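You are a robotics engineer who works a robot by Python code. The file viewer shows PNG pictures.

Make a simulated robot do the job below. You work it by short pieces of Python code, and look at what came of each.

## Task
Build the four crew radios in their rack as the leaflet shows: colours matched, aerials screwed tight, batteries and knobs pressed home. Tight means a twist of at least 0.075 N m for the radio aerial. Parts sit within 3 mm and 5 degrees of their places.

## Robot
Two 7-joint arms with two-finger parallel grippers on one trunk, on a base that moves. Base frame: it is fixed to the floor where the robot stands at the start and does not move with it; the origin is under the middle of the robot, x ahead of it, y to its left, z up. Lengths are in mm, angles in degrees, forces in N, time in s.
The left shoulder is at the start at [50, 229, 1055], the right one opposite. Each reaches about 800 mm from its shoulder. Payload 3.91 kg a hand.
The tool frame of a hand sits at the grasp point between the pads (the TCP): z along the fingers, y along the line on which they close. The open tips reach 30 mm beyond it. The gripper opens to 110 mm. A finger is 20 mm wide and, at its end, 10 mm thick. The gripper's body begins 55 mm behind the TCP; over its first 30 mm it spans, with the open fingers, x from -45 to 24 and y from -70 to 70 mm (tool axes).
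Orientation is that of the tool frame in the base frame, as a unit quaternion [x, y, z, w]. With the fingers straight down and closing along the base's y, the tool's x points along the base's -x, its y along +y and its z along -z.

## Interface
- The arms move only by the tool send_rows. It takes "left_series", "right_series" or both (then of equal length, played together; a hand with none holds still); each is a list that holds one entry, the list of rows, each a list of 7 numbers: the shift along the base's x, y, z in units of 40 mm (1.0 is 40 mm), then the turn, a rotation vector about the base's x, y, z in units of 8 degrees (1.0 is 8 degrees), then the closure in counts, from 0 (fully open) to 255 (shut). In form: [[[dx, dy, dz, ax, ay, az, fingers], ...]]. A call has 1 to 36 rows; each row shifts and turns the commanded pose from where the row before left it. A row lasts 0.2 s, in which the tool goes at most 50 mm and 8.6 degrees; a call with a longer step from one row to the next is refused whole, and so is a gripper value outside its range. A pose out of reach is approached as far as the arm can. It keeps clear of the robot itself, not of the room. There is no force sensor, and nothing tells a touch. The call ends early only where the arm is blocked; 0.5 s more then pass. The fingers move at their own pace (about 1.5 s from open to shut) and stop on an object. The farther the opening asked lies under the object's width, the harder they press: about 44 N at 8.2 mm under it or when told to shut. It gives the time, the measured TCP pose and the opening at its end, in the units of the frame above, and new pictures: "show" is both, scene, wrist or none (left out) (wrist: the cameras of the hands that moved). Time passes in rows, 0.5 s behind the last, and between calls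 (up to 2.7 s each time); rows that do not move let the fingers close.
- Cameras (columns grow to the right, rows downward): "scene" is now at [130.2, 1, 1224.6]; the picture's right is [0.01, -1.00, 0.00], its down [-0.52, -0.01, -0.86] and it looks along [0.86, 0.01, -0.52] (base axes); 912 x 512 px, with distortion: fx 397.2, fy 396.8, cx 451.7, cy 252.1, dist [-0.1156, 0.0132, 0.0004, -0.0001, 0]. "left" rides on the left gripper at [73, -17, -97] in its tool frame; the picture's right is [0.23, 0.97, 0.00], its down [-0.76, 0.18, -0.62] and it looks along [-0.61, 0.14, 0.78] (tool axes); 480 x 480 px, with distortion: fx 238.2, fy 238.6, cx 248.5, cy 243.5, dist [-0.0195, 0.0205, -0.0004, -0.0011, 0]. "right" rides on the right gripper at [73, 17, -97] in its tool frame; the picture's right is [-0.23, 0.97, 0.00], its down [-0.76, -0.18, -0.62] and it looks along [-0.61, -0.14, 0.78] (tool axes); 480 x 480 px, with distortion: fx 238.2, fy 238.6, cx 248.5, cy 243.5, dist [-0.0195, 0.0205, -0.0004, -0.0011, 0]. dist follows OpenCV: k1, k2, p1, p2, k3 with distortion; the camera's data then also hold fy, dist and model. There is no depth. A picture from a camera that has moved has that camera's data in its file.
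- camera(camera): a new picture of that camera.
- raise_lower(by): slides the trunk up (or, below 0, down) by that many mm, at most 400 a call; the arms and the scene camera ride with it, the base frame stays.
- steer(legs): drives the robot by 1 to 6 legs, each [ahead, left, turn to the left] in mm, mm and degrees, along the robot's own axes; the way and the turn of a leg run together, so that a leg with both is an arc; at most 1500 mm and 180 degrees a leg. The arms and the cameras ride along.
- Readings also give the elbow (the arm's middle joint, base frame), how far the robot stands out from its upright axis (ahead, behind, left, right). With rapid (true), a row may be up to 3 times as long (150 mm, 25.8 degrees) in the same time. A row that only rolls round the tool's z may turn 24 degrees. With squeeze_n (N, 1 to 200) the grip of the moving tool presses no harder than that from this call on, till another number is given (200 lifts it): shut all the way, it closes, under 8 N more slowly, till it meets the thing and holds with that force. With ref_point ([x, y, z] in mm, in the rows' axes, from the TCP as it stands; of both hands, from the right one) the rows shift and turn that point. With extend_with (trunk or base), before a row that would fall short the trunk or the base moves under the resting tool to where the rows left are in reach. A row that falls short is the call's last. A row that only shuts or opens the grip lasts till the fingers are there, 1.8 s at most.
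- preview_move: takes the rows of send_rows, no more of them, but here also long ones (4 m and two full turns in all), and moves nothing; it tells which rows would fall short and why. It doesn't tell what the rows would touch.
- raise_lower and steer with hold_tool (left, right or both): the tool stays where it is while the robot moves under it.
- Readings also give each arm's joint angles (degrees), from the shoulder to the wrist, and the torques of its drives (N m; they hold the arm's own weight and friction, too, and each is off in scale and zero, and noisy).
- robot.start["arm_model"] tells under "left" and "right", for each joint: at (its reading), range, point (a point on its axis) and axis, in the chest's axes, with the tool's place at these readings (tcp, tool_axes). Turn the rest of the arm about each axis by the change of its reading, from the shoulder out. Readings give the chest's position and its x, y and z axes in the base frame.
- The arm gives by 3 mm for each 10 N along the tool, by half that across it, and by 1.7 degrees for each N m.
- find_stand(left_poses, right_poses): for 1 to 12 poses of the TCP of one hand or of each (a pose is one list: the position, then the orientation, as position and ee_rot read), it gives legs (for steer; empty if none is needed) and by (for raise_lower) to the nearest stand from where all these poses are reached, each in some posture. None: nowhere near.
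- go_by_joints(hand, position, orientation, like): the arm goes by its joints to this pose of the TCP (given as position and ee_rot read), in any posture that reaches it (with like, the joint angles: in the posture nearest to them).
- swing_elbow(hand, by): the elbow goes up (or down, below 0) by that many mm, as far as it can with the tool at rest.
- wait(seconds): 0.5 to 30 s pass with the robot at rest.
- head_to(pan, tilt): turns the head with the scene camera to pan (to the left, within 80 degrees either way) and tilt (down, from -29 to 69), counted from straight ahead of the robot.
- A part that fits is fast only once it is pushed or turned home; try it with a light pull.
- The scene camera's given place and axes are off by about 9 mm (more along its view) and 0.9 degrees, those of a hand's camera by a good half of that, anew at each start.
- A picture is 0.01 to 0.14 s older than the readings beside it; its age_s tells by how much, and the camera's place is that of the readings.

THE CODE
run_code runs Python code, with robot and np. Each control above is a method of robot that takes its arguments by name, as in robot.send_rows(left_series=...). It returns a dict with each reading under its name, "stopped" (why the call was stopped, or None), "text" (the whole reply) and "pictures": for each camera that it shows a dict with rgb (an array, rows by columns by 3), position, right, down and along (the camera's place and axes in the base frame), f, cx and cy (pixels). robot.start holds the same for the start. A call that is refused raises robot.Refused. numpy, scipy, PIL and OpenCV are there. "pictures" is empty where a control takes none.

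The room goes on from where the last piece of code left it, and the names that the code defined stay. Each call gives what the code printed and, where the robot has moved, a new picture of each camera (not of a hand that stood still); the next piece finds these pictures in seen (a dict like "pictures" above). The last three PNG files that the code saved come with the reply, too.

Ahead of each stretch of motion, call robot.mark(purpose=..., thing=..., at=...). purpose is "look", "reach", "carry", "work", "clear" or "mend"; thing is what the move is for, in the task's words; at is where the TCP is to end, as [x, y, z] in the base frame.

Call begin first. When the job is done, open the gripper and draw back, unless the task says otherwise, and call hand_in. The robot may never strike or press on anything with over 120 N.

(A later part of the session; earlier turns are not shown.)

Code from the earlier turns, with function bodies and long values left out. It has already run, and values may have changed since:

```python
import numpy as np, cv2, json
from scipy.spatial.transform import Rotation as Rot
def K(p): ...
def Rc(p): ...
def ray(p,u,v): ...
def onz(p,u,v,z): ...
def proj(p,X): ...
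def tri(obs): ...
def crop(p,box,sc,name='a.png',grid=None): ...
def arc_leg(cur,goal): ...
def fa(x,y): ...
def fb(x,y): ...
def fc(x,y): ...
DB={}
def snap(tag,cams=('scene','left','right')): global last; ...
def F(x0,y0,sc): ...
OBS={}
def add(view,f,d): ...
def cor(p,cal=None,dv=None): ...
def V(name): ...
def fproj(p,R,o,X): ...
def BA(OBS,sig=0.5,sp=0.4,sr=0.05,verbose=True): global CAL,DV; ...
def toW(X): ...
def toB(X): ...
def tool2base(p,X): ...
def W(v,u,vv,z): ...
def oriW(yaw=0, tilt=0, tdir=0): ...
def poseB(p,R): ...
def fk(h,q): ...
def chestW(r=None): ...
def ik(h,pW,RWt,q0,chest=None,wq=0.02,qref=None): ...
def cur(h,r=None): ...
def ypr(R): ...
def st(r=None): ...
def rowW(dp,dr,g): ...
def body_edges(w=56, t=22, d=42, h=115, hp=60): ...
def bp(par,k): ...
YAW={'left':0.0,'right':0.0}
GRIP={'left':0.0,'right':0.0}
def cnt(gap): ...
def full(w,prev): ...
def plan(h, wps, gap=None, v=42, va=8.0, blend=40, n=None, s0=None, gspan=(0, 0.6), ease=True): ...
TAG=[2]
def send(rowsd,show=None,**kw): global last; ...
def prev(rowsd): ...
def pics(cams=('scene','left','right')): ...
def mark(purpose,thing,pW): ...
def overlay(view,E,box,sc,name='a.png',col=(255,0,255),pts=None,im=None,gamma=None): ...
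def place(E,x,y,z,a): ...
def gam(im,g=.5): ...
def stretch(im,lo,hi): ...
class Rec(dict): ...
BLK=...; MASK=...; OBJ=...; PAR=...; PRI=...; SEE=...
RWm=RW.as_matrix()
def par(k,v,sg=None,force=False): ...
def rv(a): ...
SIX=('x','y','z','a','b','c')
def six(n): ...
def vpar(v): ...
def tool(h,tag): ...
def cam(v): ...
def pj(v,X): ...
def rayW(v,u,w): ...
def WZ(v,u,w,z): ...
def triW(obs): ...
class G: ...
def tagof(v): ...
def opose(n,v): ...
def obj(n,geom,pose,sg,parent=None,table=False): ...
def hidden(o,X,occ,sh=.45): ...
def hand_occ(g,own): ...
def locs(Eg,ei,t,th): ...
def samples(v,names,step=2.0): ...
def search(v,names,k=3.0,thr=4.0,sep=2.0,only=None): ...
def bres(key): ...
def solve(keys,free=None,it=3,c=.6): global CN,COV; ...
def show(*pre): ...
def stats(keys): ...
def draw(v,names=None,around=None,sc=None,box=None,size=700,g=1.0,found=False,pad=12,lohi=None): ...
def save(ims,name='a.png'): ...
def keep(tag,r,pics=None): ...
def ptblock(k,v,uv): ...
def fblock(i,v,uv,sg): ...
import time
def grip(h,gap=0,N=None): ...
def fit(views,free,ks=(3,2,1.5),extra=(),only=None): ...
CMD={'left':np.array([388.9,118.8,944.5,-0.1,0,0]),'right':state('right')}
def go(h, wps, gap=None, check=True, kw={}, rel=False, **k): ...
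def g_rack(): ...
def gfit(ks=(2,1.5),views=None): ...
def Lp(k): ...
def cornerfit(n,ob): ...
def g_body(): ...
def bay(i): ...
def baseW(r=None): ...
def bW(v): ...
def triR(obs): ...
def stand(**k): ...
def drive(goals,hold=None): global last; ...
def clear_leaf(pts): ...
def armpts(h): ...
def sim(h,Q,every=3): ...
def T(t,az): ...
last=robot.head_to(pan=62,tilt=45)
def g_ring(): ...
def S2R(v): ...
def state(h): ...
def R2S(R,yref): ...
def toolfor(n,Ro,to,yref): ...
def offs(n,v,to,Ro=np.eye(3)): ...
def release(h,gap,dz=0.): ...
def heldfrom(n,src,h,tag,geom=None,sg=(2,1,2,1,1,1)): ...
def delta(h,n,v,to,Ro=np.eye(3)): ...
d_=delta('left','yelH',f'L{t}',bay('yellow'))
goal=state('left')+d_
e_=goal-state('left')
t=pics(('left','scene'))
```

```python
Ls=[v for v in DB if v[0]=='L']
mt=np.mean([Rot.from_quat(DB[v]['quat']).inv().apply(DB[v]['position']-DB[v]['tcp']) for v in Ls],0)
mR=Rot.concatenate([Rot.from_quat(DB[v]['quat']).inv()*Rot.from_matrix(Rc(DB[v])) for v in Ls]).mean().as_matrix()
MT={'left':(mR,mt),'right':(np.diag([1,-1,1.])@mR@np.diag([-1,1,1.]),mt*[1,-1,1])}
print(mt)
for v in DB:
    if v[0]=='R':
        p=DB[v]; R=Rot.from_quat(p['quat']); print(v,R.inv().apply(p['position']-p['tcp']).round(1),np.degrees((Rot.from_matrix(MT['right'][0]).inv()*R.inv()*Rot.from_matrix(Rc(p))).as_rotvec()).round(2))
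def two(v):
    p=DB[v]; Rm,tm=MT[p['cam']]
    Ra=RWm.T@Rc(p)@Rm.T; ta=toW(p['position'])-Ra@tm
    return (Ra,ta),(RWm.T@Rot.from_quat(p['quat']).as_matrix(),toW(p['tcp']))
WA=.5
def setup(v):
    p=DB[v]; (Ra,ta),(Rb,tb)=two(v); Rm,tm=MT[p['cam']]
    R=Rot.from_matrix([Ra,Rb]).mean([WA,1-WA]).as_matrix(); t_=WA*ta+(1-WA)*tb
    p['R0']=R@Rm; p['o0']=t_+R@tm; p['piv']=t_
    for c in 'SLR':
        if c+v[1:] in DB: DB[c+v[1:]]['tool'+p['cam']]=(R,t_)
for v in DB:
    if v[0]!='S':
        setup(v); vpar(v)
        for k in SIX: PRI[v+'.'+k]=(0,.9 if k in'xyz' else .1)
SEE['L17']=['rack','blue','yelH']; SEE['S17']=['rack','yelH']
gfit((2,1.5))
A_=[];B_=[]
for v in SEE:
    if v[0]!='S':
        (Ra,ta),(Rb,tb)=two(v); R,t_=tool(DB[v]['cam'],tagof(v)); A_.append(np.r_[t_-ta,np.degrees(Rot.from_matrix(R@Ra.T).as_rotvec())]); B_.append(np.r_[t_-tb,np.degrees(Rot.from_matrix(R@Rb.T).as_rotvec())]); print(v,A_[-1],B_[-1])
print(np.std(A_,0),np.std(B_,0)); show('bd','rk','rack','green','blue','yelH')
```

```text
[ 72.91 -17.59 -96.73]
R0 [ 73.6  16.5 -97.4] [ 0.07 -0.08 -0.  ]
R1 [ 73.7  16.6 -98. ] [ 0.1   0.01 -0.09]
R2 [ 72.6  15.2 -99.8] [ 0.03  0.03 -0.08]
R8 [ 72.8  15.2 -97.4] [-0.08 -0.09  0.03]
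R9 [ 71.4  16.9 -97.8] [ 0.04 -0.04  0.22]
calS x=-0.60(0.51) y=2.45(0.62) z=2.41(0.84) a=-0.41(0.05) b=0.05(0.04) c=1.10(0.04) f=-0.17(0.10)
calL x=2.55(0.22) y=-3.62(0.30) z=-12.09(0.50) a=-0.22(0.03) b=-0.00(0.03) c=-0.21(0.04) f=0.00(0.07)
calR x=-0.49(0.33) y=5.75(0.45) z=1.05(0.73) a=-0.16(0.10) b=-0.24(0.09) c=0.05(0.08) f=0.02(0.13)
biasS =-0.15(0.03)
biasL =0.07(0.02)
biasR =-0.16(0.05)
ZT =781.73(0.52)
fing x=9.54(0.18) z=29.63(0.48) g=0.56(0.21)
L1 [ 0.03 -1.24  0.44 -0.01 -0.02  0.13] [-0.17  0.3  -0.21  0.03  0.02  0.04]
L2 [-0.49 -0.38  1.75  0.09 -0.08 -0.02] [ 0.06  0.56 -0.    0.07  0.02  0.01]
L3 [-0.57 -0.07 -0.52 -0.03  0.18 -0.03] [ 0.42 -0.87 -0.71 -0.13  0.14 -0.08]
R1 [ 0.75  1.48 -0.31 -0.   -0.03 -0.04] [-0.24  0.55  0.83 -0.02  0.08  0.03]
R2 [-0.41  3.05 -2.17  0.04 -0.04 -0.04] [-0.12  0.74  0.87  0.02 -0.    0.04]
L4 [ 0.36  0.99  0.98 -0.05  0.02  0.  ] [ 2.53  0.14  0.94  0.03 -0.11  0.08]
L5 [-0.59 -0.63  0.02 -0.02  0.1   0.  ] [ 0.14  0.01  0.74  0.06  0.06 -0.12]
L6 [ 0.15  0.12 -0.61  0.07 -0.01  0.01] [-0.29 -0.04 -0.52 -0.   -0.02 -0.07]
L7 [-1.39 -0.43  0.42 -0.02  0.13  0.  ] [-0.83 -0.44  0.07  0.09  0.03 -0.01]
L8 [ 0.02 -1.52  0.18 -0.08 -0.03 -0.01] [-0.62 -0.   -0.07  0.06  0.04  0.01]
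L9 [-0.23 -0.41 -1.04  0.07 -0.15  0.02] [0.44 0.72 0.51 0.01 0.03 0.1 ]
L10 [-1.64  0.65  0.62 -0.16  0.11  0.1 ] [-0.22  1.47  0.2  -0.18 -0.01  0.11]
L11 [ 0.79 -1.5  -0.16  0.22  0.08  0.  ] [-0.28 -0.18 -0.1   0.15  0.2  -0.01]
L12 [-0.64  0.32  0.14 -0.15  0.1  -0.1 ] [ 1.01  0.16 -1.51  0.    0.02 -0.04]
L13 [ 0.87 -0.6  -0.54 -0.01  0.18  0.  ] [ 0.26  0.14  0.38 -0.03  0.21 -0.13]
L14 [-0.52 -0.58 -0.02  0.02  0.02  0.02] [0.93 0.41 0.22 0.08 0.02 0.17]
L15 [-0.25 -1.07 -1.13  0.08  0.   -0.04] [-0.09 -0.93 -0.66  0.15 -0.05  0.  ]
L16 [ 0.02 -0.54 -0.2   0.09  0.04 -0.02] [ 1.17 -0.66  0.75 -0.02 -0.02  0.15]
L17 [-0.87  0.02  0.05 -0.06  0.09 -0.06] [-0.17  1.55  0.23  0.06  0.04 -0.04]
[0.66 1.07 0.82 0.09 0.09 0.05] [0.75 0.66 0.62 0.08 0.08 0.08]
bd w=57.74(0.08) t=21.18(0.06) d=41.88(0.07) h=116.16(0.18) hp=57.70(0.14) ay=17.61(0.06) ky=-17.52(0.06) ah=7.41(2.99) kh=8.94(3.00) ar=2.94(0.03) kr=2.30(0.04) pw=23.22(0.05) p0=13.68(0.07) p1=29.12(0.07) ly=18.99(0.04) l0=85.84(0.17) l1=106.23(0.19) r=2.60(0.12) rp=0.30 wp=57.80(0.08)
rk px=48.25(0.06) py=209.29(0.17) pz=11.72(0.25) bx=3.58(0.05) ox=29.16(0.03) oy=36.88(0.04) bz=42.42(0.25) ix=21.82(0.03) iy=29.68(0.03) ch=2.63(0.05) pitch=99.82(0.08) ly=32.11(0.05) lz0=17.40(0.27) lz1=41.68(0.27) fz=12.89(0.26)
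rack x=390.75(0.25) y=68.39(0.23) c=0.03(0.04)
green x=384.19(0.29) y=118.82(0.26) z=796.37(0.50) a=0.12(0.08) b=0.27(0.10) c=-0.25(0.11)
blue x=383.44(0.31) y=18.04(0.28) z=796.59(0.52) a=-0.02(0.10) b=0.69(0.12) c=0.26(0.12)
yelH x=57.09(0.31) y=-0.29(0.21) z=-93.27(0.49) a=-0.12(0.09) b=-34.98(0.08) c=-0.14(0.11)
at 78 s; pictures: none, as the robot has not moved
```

```python
MT['left']=(mR,np.array([72.9,-17.3,-97.])); MT['right']=(MT['right'][0],np.array([72.9,17.3,-97.]))
def prep(v):
    setup(v); vpar(v)
    for k in SIX: PRI[v+'.'+k]=(0,.55 if k in'xyz' else .07)
for v in DB:
    if v[0]!='S': prep(v)
def pics(cams=('scene','left','right')):
    TAG[0]+=1; snap(TAG[0],cams)
    for c in cams:
        if c!='scene': prep(c[0].upper()+str(TAG[0]))
    print('pictures',TAG[0]); return TAG[0]
solve(list(BLK),it=2,c=.5)
offs('yelH','L17',bay('yellow'))
tg=toolfor('yelH',np.eye(3),bay('yellow'),0); print(tg,CMD['left'])
go('left',[tg+[-.5,0,30,0,0,0],tg+[-.5,0,-1.5,0,0,0]],v=8,blend=1.5)
t=pics(('left','scene')); MASK[f'S{t}']=[(0,0,500,512)]
obj('yellow',g_body,[*bay('yellow'),0,0,0],[.7,.7,1.5,.4,.4,.7])
fit({f'L{t}':['rack','blue','yellow'],f'S{t}':['rack','yellow']},['yellow'],ks=(3,2,1.5)); o_,_=offs('yellow',f'L{t}',bay('yellow'))
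```

```text
offset [ 0.3  -2.54 30.6 ] rot [-0.26 -0.61 -0.08]
[390.8  -81.46 904.57   0.1  -35.05   0.12] [388.45 -84.63 934.58   0.03 -34.49  -0.31]
left 7 rows; at [392.02 -80.95 906.2   -0.03 -35.06   0.06] err [ 1.72  0.51  3.13 -0.13 -0.01 -0.07] gap 57.8 q [70.2, 73.8, -107.9, 104.4, -64.1, 55.5, -101.2] tq [4.64, 4.26, 1.9, 0.55, -0.16, -0.17, -0.06]
pictures 18
L18/rack:356,0.46 L18/blue:96,0.42 L18/yellow:140,0.29 S18/rack:142,0.30 S18/yellow:58,0.50
yellow x=382.07(0.20) y=-80.42(0.20) z=796.47(0.23) a=0.04(0.12) b=1.31(0.10) c=0.04(0.14)
L18 x=-0.62(0.07) y=-0.25(0.12) z=-0.07(0.12) a=-0.00(0.04) b=-0.12(0.04) c=0.13(0.03)
S18 x=0.02(0.39) y=0.13(0.38) z=-0.35(0.42) a=0.01(0.04) b=-0.01(0.03) c=0.02(0.05)
offset [-2.04  1.02  0.83] rot [0.04 1.31 0.04]
at 80 s; pictures: scene, left
```

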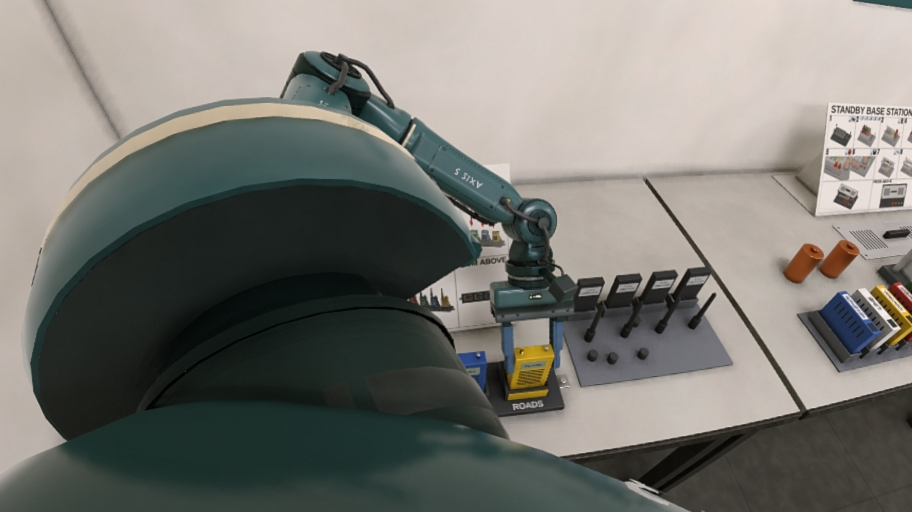

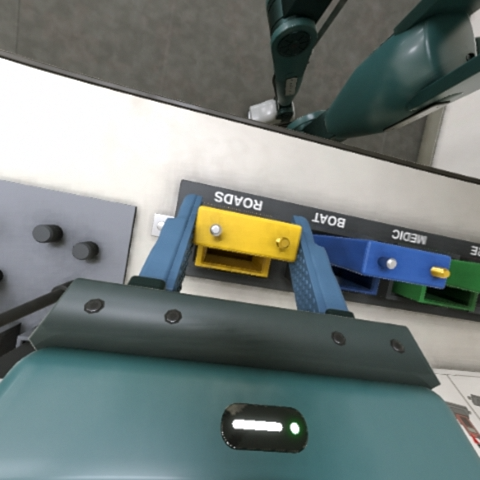

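```python
mark('clear','yellow radio body',[420,-81,980]); release('left',75)
rp=six('red0'); a_=np.radians(rp[5]+270); u_=np.array([np.cos(a_),np.sin(a_)])
RG=np.r_[rp[:2]+7*u_,892,rp[5]+270,-24,0]; pre=RG+np.r_[15*u_,58,0,0,0]; print(RG)
mark('reach','red radio body',RG)
wp=[(430,-81,1000,0,-35,0),(560,-50,1140,75,-30,0),(770,-20,1130,165,-25,0),tuple(pre)]
rows,Q=plan('left',wp,s0=CMD['left'],blend=[40,100,70],v=40); sim('left',Q,4); sim('left',np.array([RG,RG]))
go('left',wp,blend=[40,100,70],v=40,gap=50,gspan=(.25,.8))
print(clear_leaf(armpts('left'))); t=pics(('left','scene'))
fit({f'L{t}':['red0']},['red0'],ks=(4,3,2),extra=('L10','L11','L14','L15','S0'))
```

```text
[818.54 -18.53 892.   177.66 -24.     0.  ]
[395. -81. 915.   0. -35.   0.] [  71.   75. -107.  105.  -64.   57. -101.] 0.0 elb [ 540.  166. 1238.] [225. 164.]
[ 455.  -75. 1027.   15.  -34.    0.] [ 81.  90. -98. 110. -60.  70. -89.] 0.0 elb [ 526.  239. 1270.] [258. 176.]
[ 510.  -62. 1085.   46.  -32.    0.] [ 84. 102. -91. 113. -63.  67. -64.] 0.0 elb [ 498.  298. 1280.] [281. 217.]
[ 571.  -50. 1122.   77.  -30.    0.] [ 84. 108. -84. 113. -72.  65. -34.] 0.0 elb [ 481.  322. 1285.] [294. 251.]
[ 638.  -39. 1135.  108.  -28.    0.] [ 83. 107. -80. 109. -86.  65.  -3.] 0.0 elb [ 484.  319. 1287.] [294. 262.]
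[ 711.  -28. 1132.  140.  -26.    0.] [  82.  101.  -79.   98. -100.   69.   27.] 0.0 elb [ 503.  289. 1284.] [282. 257.]
[ 781.  -19. 1067.  169.  -25.    0.] [  77.   90.  -84.   80. -108.   67.   52.] 0.0 elb [ 527.  236. 1273.] [261. 198.]
[804. -18. 950. 178. -24.   0.] [  65.   79.  -90.   64. -106.   52.   61.] 0.0 elb [ 538.  187. 1243.] [230.  98.]
[804. -18. 950. 178. -24.   0.] [  65.   79.  -90.   64. -106.   52.   61.] 0.0 elb [ 538.  187. 1243.] [230.  98.]
[819. -19. 892. 178. -24.   0.] [  73.   69. -115.   50.  -89.   39.   56.] 0.1 elb [ 540.  137. 1230.] [219.  64.]
[819. -19. 892. 178. -24.   0.] [  73.   69. -115.   50.  -90.   39.   56.] 0.0 elb [ 540.  137. 1230.] [219.  64.]
left 29 rows; at [806.17 -15.92 954.1  177.82 -24.11  -0.04] err [ 2.62  1.99  4.1   0.16 -0.11 -0.04] gap 50.6 q [65.2, 78.8, -89.4, 63.8, -106.2, 52.3, 60.0] tq [6.44, 8.46, 3.41, -0.49, -0.52, -0.32, -0.1]
[232. 101.]
pictures 19
L19/red0:131,0.35
red0 x=825.52(0.04) y=-18.82(0.06) c=-92.30(0.11)
L19 x=0.35(0.11) y=0.50(0.14) z=-0.37(0.32) a=-0.01(0.06) b=0.02(0.06) c=-0.01(0.07)
at 87 s; pictures: scene, left
```

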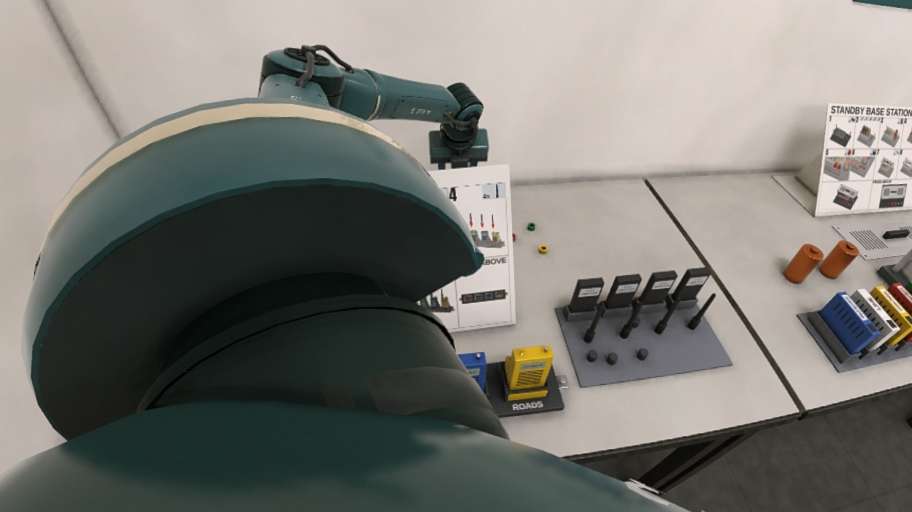

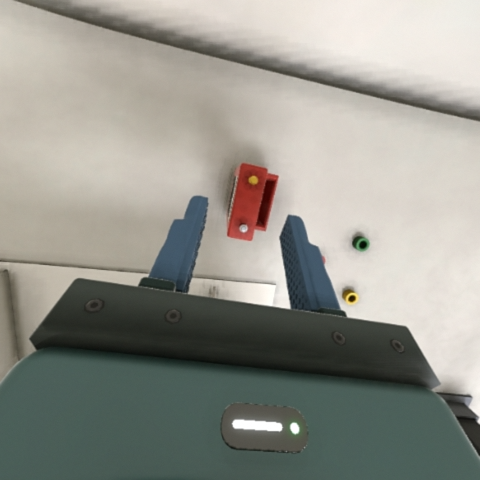

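```python
rp=six('red0'); RG=np.r_[rp[:2]+7*u_,892,rp[5]+270,-24,0]
go('left',[RG+[-1,-.3,0,0,0,0]],gap=38,v=20,gspan=(.3,1)); print(state('left')-RG,clear_leaf(armpts('left')))
grip('left',0,30); t=pics(('left',))
fit({f'L{t}':['red0']},[],ks=(3,2)); heldfrom('redH','red0','left',t,sg=(2,1,2,.7,1,.7))
tg=toolfor('redH',np.eye(3),bay('red'),270); print(six('redH'),tg)
if 17<last['left_finger_gap']<24:
    mark('carry','red radio body',tg); tl=tuple(tg[4:])
    go('left',[(800,-18,1020,178,*tl),(770,10,1200,180,*tl),(580,120,1200,195,*tl),(500,170,1110,200,*tl)],blend=[60,60,60],v=40)
    t=pics(('left',))
```

```text
left 5 rows; at [819.74 -20.49 893.7  177.93 -23.87  -0.03] err [ 2.21 -1.65  1.7   0.23  0.13 -0.03] gap 38.3 q [61.8, 69.8, -95.1, 48.9, -97.8, 43.5, 54.5] tq [6.89, 8.8, 2.17, -0.92, -0.47, -0.38, -0.1]
[ 1.21 -1.95  1.7   0.23  0.13 -0.03] [208.  64.]
left gap 20.8 [819.74 -20.63 893.8  177.93 -23.87  -0.03]
pictures 20
L20/red0:116,0.63
L20 x=0.27(0.09) y=1.12(0.09) z=-1.15(0.41) a=0.12(0.06) b=-0.04(0.06) c=0.03(0.07)
[  40.36   -0.47 -103.03    0.09  -23.98   89.82] [384.51 213.13 906.18 270.18 -23.98  -0.09]
NOT SENT left hand would fall short: row 17, 18, 19 (row 17: joint 4 at its end (1 is at the shoulder); short by 9.0 mm and 0.0 degrees; the last pose is in reach with the trunk moved by -150.0 mm; with extend_with the robot looks for a place from which the rows are in reach)
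pictures 21
at 90 s; pictures: scene, left
```

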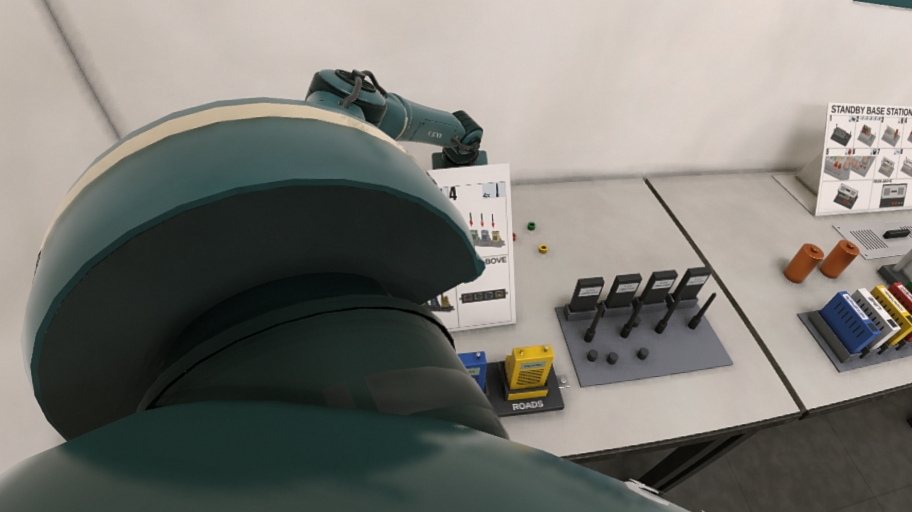

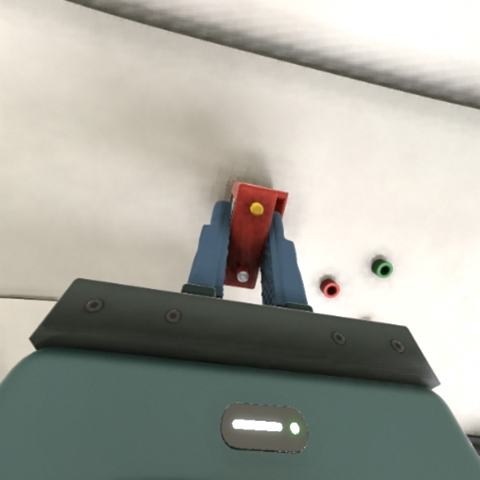

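```python
ok=go('left',[(800,-18,1020,178,*tl),(770,10,1200,180,*tl),(610,130,1200,195,*tl),(555,175,1160,205,*tl)],blend=[60,60,40],v=40)
if ok:
    drive([(0,90,20)],hold='left')
    last=robot.head_to(pan=-22,tilt=50); t=pics()
```

```text
left 17 rows; at [ 556.15  176.4  1159.3   204.92  -23.82   -0.17] err [ 1.15  1.4  -0.7  -0.08  0.15 -0.08] gap 20.8 q [85.4, 135.4, -74.4, 137.1, -102.6, 97.5, 91.8] tq [-4.16, 1.39, 3.06, -0.67, -0.69, -0.1, -0.17]
legs [[-0.1 -2.  87. ]] base [ 1.45 89.59 21.63]
left [ 553.47  193.05 1159.  ] yaw,tilt,dir [-153.19   24.04   26.64] gap 20.8 q [90.3, -10.5, -78.1, 59.6, -119.1, 93.4, 72.0] tq [13.91, -0.33, 3.54, 0.79, -0.6, -0.29, -0.22] elb [ 273.  366. 1281.]
right [ 355.17   92.6  1263.5 ] yaw,tilt,dir [21.83  0.    0.  ] gap 110.0 q [97.2, 35.9, -61.0, 118.8, -67.0, 115.4, -90.3] tq [10.79, -0.13, 5.07, -2.21, 0.01, 0.06, -0.07] elb [ 433. -162. 1318.]
chest (array([   2.68,   90.47, 1275.2 ]), np.float64(21.63464875663569)) t 106.6 stopped None {}
pictures 22
at 109 s; pictures: scene, right, left
```

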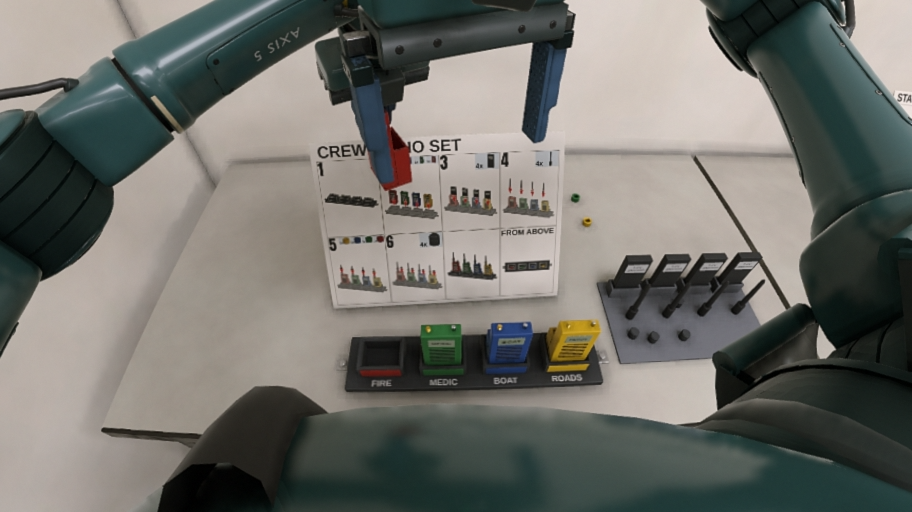

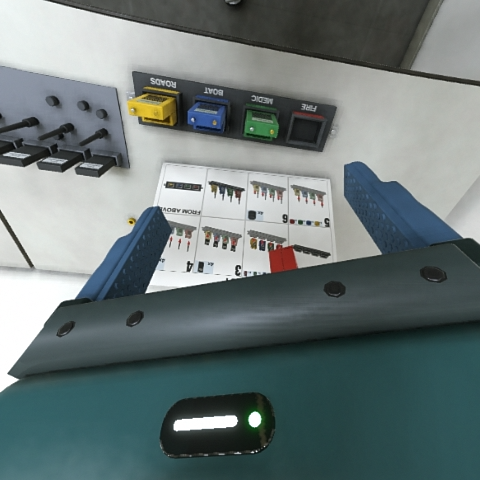

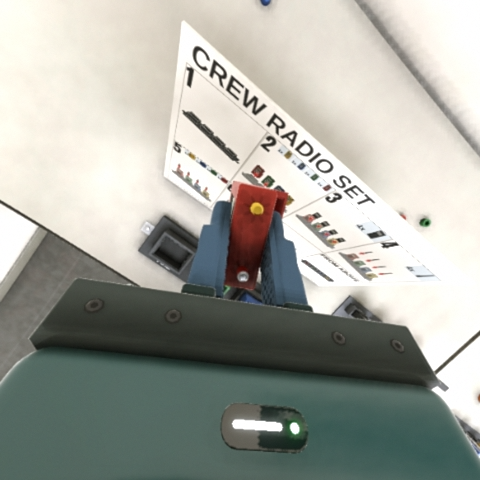

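```python
fS=F(570,280,5); fL=F(0,55,4.5); fR=F(105,35,3.8); f0=F(290,60,5); fS2=F(270,255,3)
def T3(*o): 
    X,res=triW([(v,*uv) for v,uv in o]); return X.round(1),np.abs(res).max()
print('bat1 top FL,BL,BR',T3(('S1',fS(192,158)),('R2',fR(515,655))),T3(('S1',fS(193,123)),('L2',fL(361,528)),('R2',fR(513,673))),T3(('S1',fS(355,120)),('L2',fL(267,508)),('R2',fR(440,687))))
print('aer tips',T3(('S1',fS(358,285)),('L2',fL(288,390)),('S0',f0(631,527))),T3(('S1',fS(1129,248)),('R2',fR(108,661))))
print('aer foot',T3(('S1',fS(268,556)),('S0',f0(640,706)),('S2',fS2(921,231))),T3(('S1',fS(520,542)),('S0',f0(736,745))),T3(('S1',fS(757,527)),('S0',f0(840,785))),T3(('S1',fS(981,509)),('S0',f0(953,830))))
print('knob tops',T3(('S1',fS(304,645)),('L2',fL(392,265)),('R2',fR(452,467))),T3(('S1',fS(447,671)),('L2',fL(310,224)),('R2',fR(394,463))),T3(('S1',fS(665,654)),('L2',fL(170,191)),('R2',fR(305,487))),T3(('S1',fS(597,450)),('S0',f0(807,722))))
print('lab',[T3(*[(v,uv) for v,uv in OBS[k].items()]) for k in('lab1','lab2','lab3','lab4')])
save([gam(crop(DB['S9'],(225,195,400,380),4,None),.6),gam(crop(DB['R1'],(160,185,260,290),7,None),.6)])
```

```text
bat1 top FL,BL,BR (array([ 519.9, -196.6,  887.1]), np.float64(0.4)) (array([ 528.6, -199.8,  892.1]), np.float64(0.4)) (array([ 530.8, -245.9,  888.7]), np.float64(0.3))
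aer tips (array([ 469.8, -222.9,  887.4]), np.float64(0.6)) (array([ 467.8, -435.2,  889.7]), np.float64(0.2))
aer foot (array([ 469.4, -223.2,  788.4]), np.float64(0.1)) (array([ 469.5, -295.5,  787.8]), np.float64(0.4)) (array([ 469.6, -367.1,  788.1]), np.float64(0.2)) (array([ 469.4, -439.1,  788.3]), np.float64(0.3))
knob tops (array([ 430.3, -215.6,  801. ]), np.float64(0.6)) (array([ 420.2, -249.7,  801.7]), np.float64(0.3)) (array([ 421.8, -309.6,  801.3]), np.float64(0.2)) (array([ 491. , -324.5,  800.9]), np.float64(0.5))
lab [(array([ 517.6, -223.1,  868.3]), np.float64(0.6)), (array([ 517.8, -294.6,  868.1]), np.float64(0.9)), (array([ 518.2, -365.3,  867.1]), np.float64(0.3)), (array([ 518.4, -438.3,  867.1]), np.float64(0.6))]
at 109 s; pictures: a.png
```

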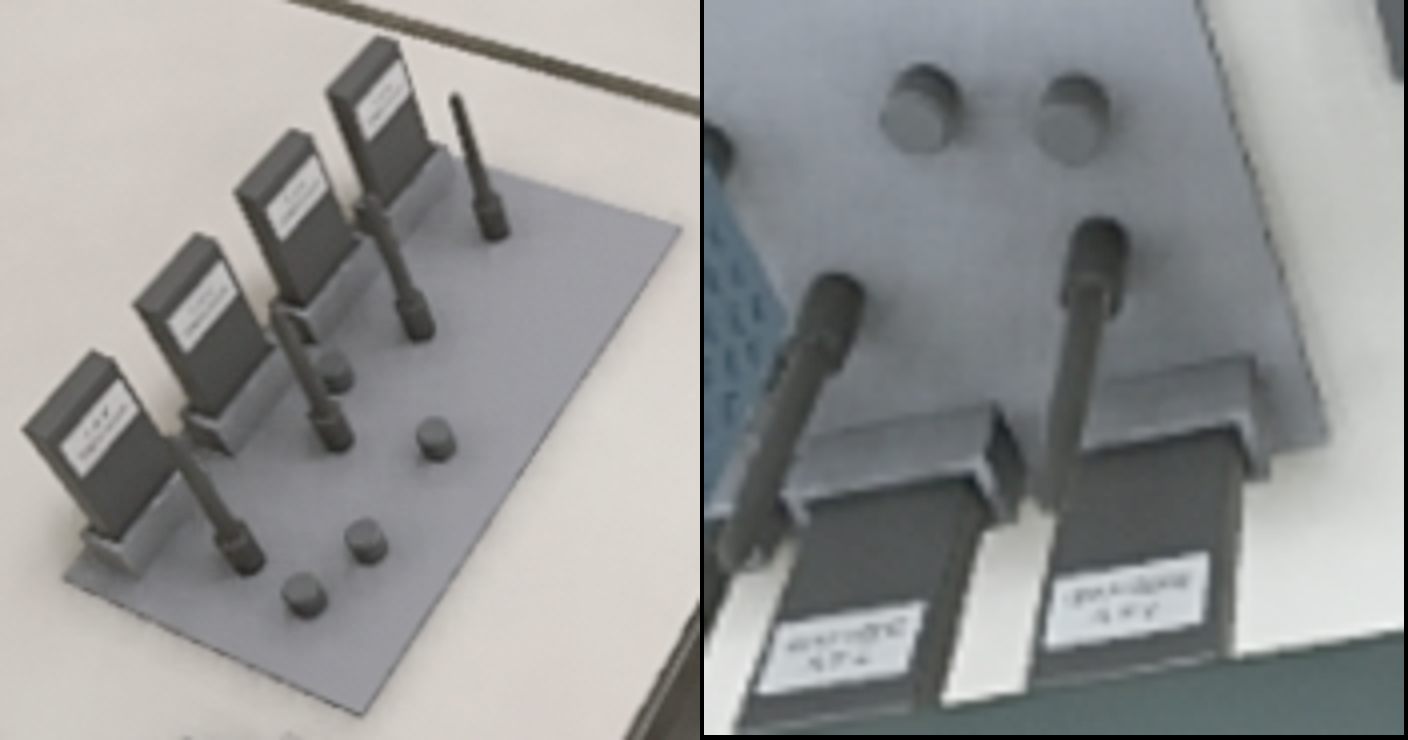

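```python
for k,v_ in dict(w=46,t=13,h=104,ly=18,l0=75,l1=93).items(): par('bt.'+k,v_,2)
for k,v_ in dict(rb=7.5,hb=24,r0=4.6,r1=2.7,h=104).items(): par('ae.'+k,v_,2)
for k,v_ in dict(r=8,h=17).items(): par('kn.'+k,v_,2)
for k,v_ in dict(x0=381,x1=549,y0=-480,y1=-182,z=2,hx=12,hy=29,hz=22,bx=524.5,by=-223,bp=72).items(): par('mt.'+k,v_,3 if k!='z' else .3)
def g_bat():
    P=lambda k:PAR['bt.'+k]; g=G(); t,w=P('t')/2,P('w')/2
    g.box(-t,t,-w,w,0,P('h')); g.rectx(-t-.1,-P('ly'),P('ly'),P('l0'),P('l1')); return g
def g_aer():
    P=lambda k:PAR['ae.'+k]; g=G(); g.cyl(0,0,0,P('hb'),P('rb')); g.cyl(0,0,P('hb'),P('h')-1.5,P('r0'),P('r1'),top=True,bot=False); return g
def g_knob():
    g=G(); g.cyl(0,0,0,PAR['kn.h'],PAR['kn.r']); return g
def g_mat():
    P=lambda k:PAR['mt.'+k]; g=G(); g.box(P('x0'),P('x1'),P('y0'),P('y1'),0,P('z'),bot=False,side=False)
    for i in range(4):
        y=P('by')-i*P('bp'); x=P('bx'); g.box(x-P('hx'),x+P('hx'),y-P('hy'),y+P('hy'),P('z'),P('hz'),bot=False,side=False)
    return g
obj('mat',g_mat,[0]*6,[1e-3]*6,table=True)
for i in range(4):
    obj(f'bat{i}',g_bat,[524.5,-223-72*i,2,0,0,0],[3,3,1e-3,.3,.3,1.5],table=True)
    obj(f'aer{i}',g_aer,[469.5,-223.2-72*i,2,0,0,0],[3,3,1e-3,1e-3,1e-3,1e-3],table=True)
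for i,xy in enumerate([(430.3,-215.6),(420.2,-249.7),(421.8,-309.6),(491,-324.5)]): obj(f'knob{i}',g_knob,[*xy,2,0,0,0],[3,3,1e-3,1e-3,1e-3,1e-3],table=True)
TRAY=['mat']+[f'{a}{i}' for a in('bat','aer','knob') for i in range(4)]
for v in('S1','S2','R1','R2','L2'): SEE[v]=[x for x in SEE[v] if x not in TRAY]+TRAY
SEE['S9']=['rack']+TRAY; MASK['S9']=[(0,440,520,512),(180,430,260,512)]; SEE['S8']=['rack','green']+TRAY; MASK['S8']=[(0,420,912,512),(420,372,520,512)]
SEE['R8']=['rack','green']+TRAY; SEE['R9']=['rack']+TRAY
SEE['R22']=['rack','green','blue','yellow']+TRAY; SEE['S22']=['rack','green','blue','yellow']+TRAY; MASK['S22']=[(712,300,912,512)]
obj('yellow',g_body,[*bay('yellow'),0,0,0],[.7,.7,1.5,.4,.4,.7]); obj('blue',g_body,[*bay('blue'),0,0,0],[.7,.7,1.5,.4,.4,.7])
for v in('L13','L18','S18'):
    for n_ in('yellow','blue'):
        if (v,n_)!=('L18','blue'): BLK.pop((v,n_),None); SEE[v]=[x for x in SEE[v] if x!=n_]
t0=time.time(); gfit((3,2,1.5),['S1','S2','R1','R2','L2','S8','S9','R8','R9','R22','S22']); print(time.time()-t0)
show('mt','bt','ae','kn',*TRAY[1:],'green','blue','yellow','rack')
save([draw('S9',box=(225,195,400,380),size=650,g=.6),draw('R22',box=(0,60,190,190),size=750,g=.6)])
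```

```text
calS x=-1.05(0.31) y=3.47(0.45) z=0.26(0.62) a=-0.35(0.03) b=0.08(0.03) c=1.14(0.03) f=-0.01(0.08)
calL x=2.56(0.16) y=-4.28(0.22) z=-12.22(0.39) a=-0.25(0.03) b=-0.04(0.02) c=-0.17(0.03) f=-0.05(0.07)
calR x=0.24(0.25) y=5.58(0.34) z=0.78(0.54) a=-0.07(0.05) b=-0.31(0.04) c=0.11(0.04) f=-0.04(0.09)
biasS =-0.09(0.02)
biasL =0.07(0.02)
biasR =-0.07(0.02)
ZT =781.29(0.41)
fing x=9.57(0.19) z=30.02(0.43) g=0.75(0.19)
37.54993653297424
mt x0=377.90(0.25) x1=550.23(0.29) y0=-482.64(0.42) y1=-180.48(0.22) z=1.69(0.25) hx=10.64(0.17) hy=28.75(2.13) hz=29.32(0.44) bx=525.10(0.40) by=-223.23(2.13) bp=71.79(0.13)
bt w=44.54(0.12) t=13.61(0.09) h=105.71(0.29) ly=19.23(0.17) l0=72.37(0.31) l1=96.35(0.31)
ae rb=7.65(0.05) hb=26.44(0.36) r0=4.90(0.09) r1=3.26(0.08) h=103.12(0.33)
kn r=8.19(0.06) h=17.33(0.39)
bat0 x=523.41(0.40) y=-223.02(0.33) a=0.16(0.17) b=0.02(0.20) c=0.05(0.29)
bat1 x=523.56(0.39) y=-295.11(0.37) a=0.13(0.18) b=-0.06(0.18) c=0.26(0.27)
bat2 x=523.69(0.40) y=-367.04(0.42) a=0.11(0.19) b=-0.16(0.18) c=0.14(0.26)
bat3 x=523.86(0.45) y=-438.82(0.51) a=0.20(0.22) b=-0.23(0.20) c=0.63(0.30)
aer0 x=468.76(0.25) y=-223.29(0.23)
aer1 x=468.79(0.27) y=-295.19(0.28)
aer2 x=468.86(0.30) y=-367.21(0.34)
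aer3 x=468.33(0.33) y=-438.55(0.41)
knob0 x=430.25(0.29) y=-217.15(0.27)
knob1 x=420.01(0.29) y=-251.11(0.29)
knob2 x=421.18(0.31) y=-310.85(0.34)
knob3 x=490.00(0.37) y=-324.68(0.38)
green x=383.77(0.21) y=118.77(0.18) z=795.78(0.40) a=0.07(0.07) b=0.18(0.10) c=-0.31(0.09)
blue x=383.27(0.21) y=18.10(0.24) z=796.38(0.42) a=0.18(0.13) b=0.55(0.09) c=0.22(0.09)
yellow x=383.49(0.36) y=-81.09(0.36) z=796.06(0.68) a=-0.29(0.22) b=0.39(0.20) c=-0.19(0.30)
rack x=390.26(0.15) y=68.35(0.14) c=-0.03(0.02)
at 109 s; pictures: a.png
```

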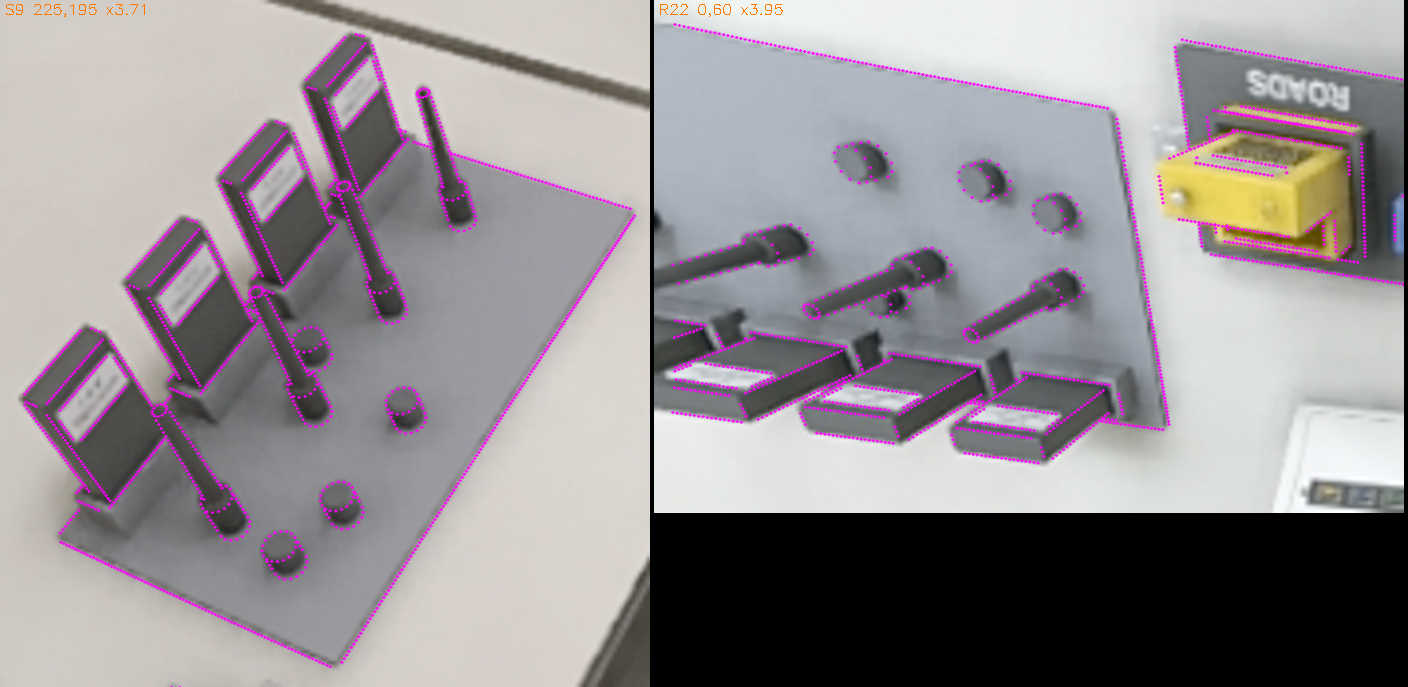

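```python
def go2(L=None,R=None,delay=(0,0),kw={}):
    rows={}; Qs={}
    for h,spec,dl in(('left',L,delay[0]),('right',R,delay[1])):
        if spec is None: continue
        spec=dict(spec); wps=spec.pop('wps'); rw,Q=plan(h,wps,s0=CMD[h],**spec); rows[h]=[[0,0,0,0,0,0,GRIP[h]]]*dl+rw; Qs[h]=Q
    tx=prev(rows)
    if any('every row' not in x for x in tx): print('NOT SENT',tx); return False
    ok=send(rows,**kw)
    for h,Q in Qs.items():
        CMD[h]=Q[-1].copy(); YAW[h]=Q[-1][3]; print(h,len(Q)-1,'rows; at',state(h),'err',state(h)-Q[-1],'gap',last[h+'_finger_gap'],'q',last[h+'_joint angles'])
    return ok
print(CMD,YAW)
tg=toolfor('redH',np.eye(3),bay('red'),270); tl=tuple(tg[4:])
mark('carry','red radio body',tg)
go2(L=dict(wps=[(420,213,1080,255,*tl),(tg[0],tg[1],1000,tg[3],*tl),tuple(tg+[0,0,42,0,0,0])],blend=[70,25],v=30),
    R=dict(wps=[(400,-100,1220,-50,0,0),(527.5,-223,1060,-165,0,0),(527.5,-223,945,-180,0,0)],gap=62,blend=[80,60]),delay=(8,0))
t=pics()
```

```text
{'left': array([ 553.47,  193.05, 1159.  ,  206.81,  -24.04,    0.07]), 'right': array([ 355.17,   92.6 , 1263.5 ,   21.83,    0.  ,   -0.  ])} {'left': np.float64(205.0), 'right': np.float64(21.5)}
left 13 rows; at [382.9  213.98 948.8  270.19 -24.14  -0.17] err [-1.35  0.67  1.17  0.01 -0.17 -0.08] gap 20.8 q [80.3, -4.6, -108.3, 82.6, -106.2, 94.1, 159.7]
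right 28 rows; at [ 525.63 -222.3   944.1  -180.14    0.3    -0.13] err [-1.87  0.7  -0.9  -0.14  0.3  -0.13] gap 61.6 q [74.3, 83.2, -99.2, 96.6, -94.8, 65.7, 36.3]
pictures 23
at 115 s; pictures: scene, right, left
```

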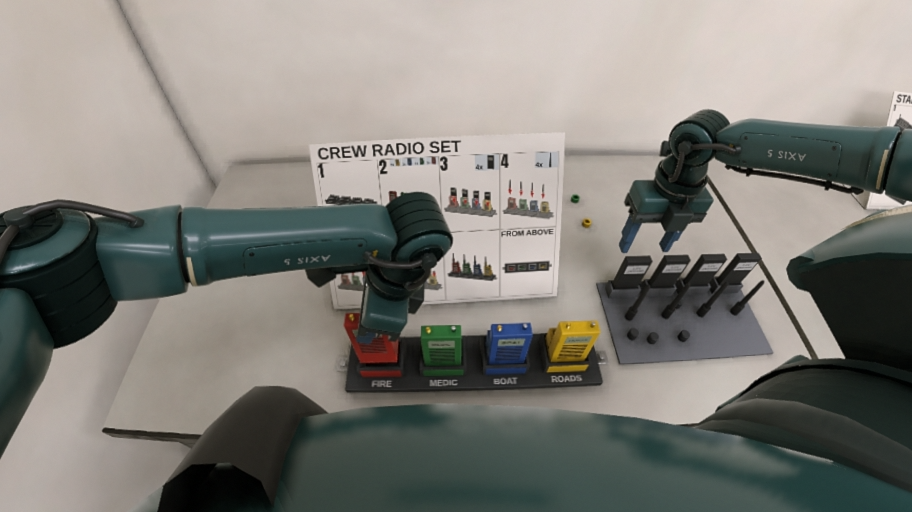

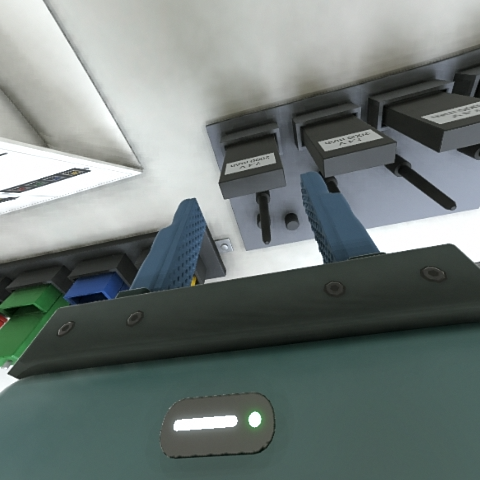

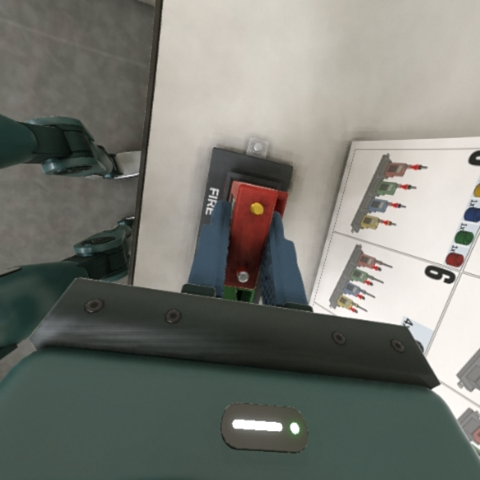

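```python
MASK['S23']=[(355,190,455,338),(0,180,400,300)]
fit({'L23':['rack','redH'],'S23':['rack','redH','green','blue','yellow']},['redH'],ks=(4,3,2,1.5))
offs('redH','L23',bay('red'))
save([draw('L23',around=['redH'],size=600,pad=40,g=.7),draw('S23',box=(330,300,420,390),size=600,g=.7)])
```

```text
L23/rack:135,0.54 L23/redH:81,0.30 S23/rack:538,0.40 S23/redH:19,0.34 S23/green:33,0.44 S23/blue:59,0.38 S23/yellow:68,0.39
redH x=40.05(0.20) y=-0.32(0.15) z=-103.59(0.42) a=-0.07(0.08) b=-23.85(0.14) c=89.87(0.23)
L23 x=-0.37(0.18) y=-1.01(0.17) z=-0.31(0.41) a=0.02(0.06) b=0.06(0.06) c=-0.01(0.07)
S23 x=-0.17(0.33) y=0.05(0.35) z=0.04(0.28) a=-0.02(0.03) b=-0.01(0.03) c=-0.03(0.03)
offset [-1.41  0.75 42.29] rot [0.26 0.26 0.12]
at 115 s; pictures: a.png
```

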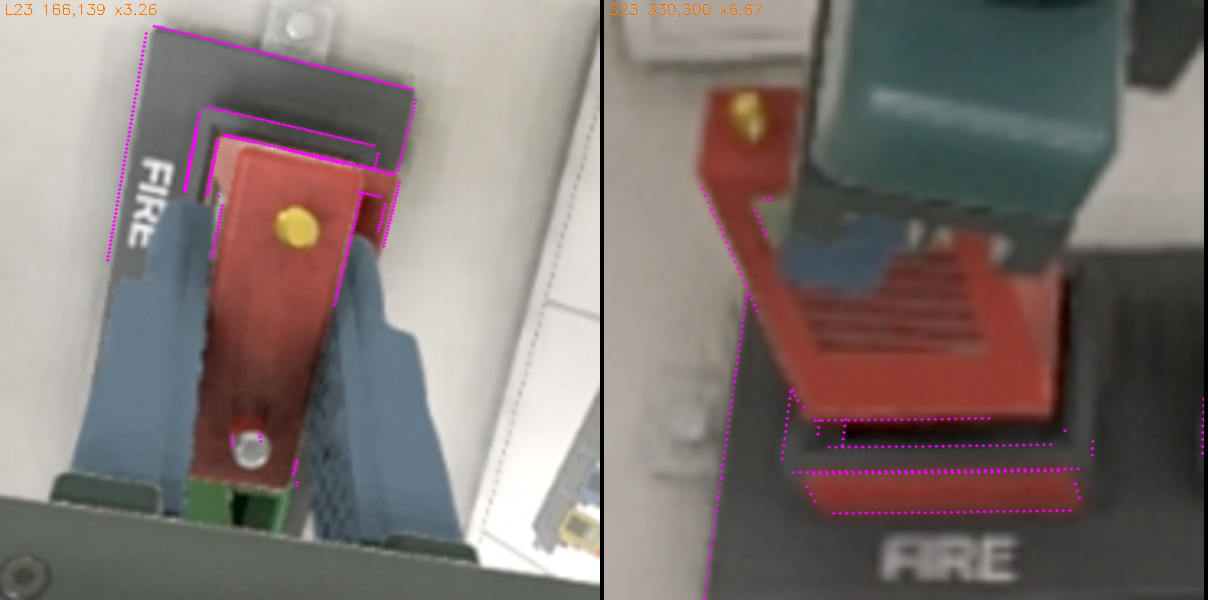

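```python
go('left',[(.7,-.3,-8),(.7,-.3,-42.5)],rel=True,v=9,blend=4)
t=pics(('left','scene')); MASK[f'S{t}']=[(360,190,460,358),(0,180,400,320)]
fit({f'L{t}':['rack','redH'],f'S{t}':['rack','redH']},[],ks=(3,2,1.5)); offs('redH',f'L{t}',bay('red'))
def g_bat():
    P=lambda k:PAR['bt.'+k]; g=G(); t,w=P('t')/2,P('w')/2
    g.box(-t,t,-w,w,0,P('h'))
    for x in(-t-.1,t+.1): g.rectx(x,-P('ly'),P('ly'),P('l0'),P('l1'))
    return g
for i in range(4): OBJ[f'bat{i}']['geom']=g_bat
PAR['mt.hz']=22
SEE['R23']=['rack','green','blue','yellow']+TRAY
for k in [k for k in BLK if k[1].startswith('bat')]: BLK.pop(k)
gfit((4,2.5,1.5),[v for v in SEE if 'bat0' in SEE[v]]); show('bt','ae','kn','mt','bat0','R23')
save([draw('R23',box=(180,60,480,290),size=1000,g=.6)])
```

```text
left 7 rows; at [384.76 212.57 908.6  270.29 -23.98  -0.09] err [-0.18 -0.44  3.47  0.12 -0.01 -0.  ] gap 20.8 q [76.0, -6.3, -111.3, 77.4, -109.2, 90.4, 158.6] tq [10.16, -0.2, 2.54, -0.09, -0.65, -0.03, -0.13]
pictures 24
L24/rack:147,0.26 L24/redH:51,0.35 S24/rack:634,0.45 S24/redH:8,0.31
L24 x=-0.48(0.16) y=0.80(0.15) z=-0.46(0.43) a=-0.03(0.06) b=-0.01(0.07) c=-0.01(0.07)
S24 x=0.33(0.36) y=-0.07(0.37) z=-0.47(0.32) a=-0.00(0.03) b=0.01(0.03) c=-0.02(0.03)
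offset [ 0.35 -0.24  2.37] rot [0.08 0.21 0.2 ]
calS x=-1.12(0.29) y=3.61(0.42) z=1.00(0.60) a=-0.36(0.03) b=0.09(0.03) c=1.16(0.02) f=-0.10(0.08)
calL x=2.58(0.15) y=-4.20(0.21) z=-12.20(0.38) a=-0.23(0.03) b=-0.05(0.02) c=-0.17(0.02) f=-0.02(0.07)
calR x=0.19(0.22) y=5.45(0.31) z=1.01(0.46) a=-0.06(0.04) b=-0.32(0.04) c=0.11(0.03) f=-0.05(0.07)
biasS =0.00(0.02)
biasL =0.11(0.02)
biasR =-0.01(0.01)
ZT =782.22(0.39)
fing x=9.57(0.19) z=30.12(0.41) g=0.74(0.18)
bt w=45.14(0.07) t=13.67(0.06) h=103.54(0.13) ly=19.11(0.06) l0=70.07(0.15) l1=93.48(0.15)
ae rb=7.64(0.04) hb=24.00(0.19) r0=4.90(0.07) r1=3.49(0.06) h=100.18(0.18)
kn r=8.11(0.04) h=15.45(0.17)
mt x0=377.87(0.21) x1=550.30(0.22) y0=-482.84(0.37) y1=-180.51(0.19) z=0.29(0.16) hx=10.80(0.07) hy=27.00(0.08) hz=26.99(0.16) bx=525.86(0.20) by=-221.99(0.20) bp=72.05(0.08)
bat0 x=524.38(0.29) y=-223.60(0.26) a=0.15(0.13) b=-0.03(0.15) c=0.02(0.20)
R23 x=0.49(0.30) y=0.07(0.28) z=-1.17(0.28) a=0.05(0.04) b=0.02(0.05) c=0.08(0.03)
at 116 s; pictures: scene, left, a.png
```

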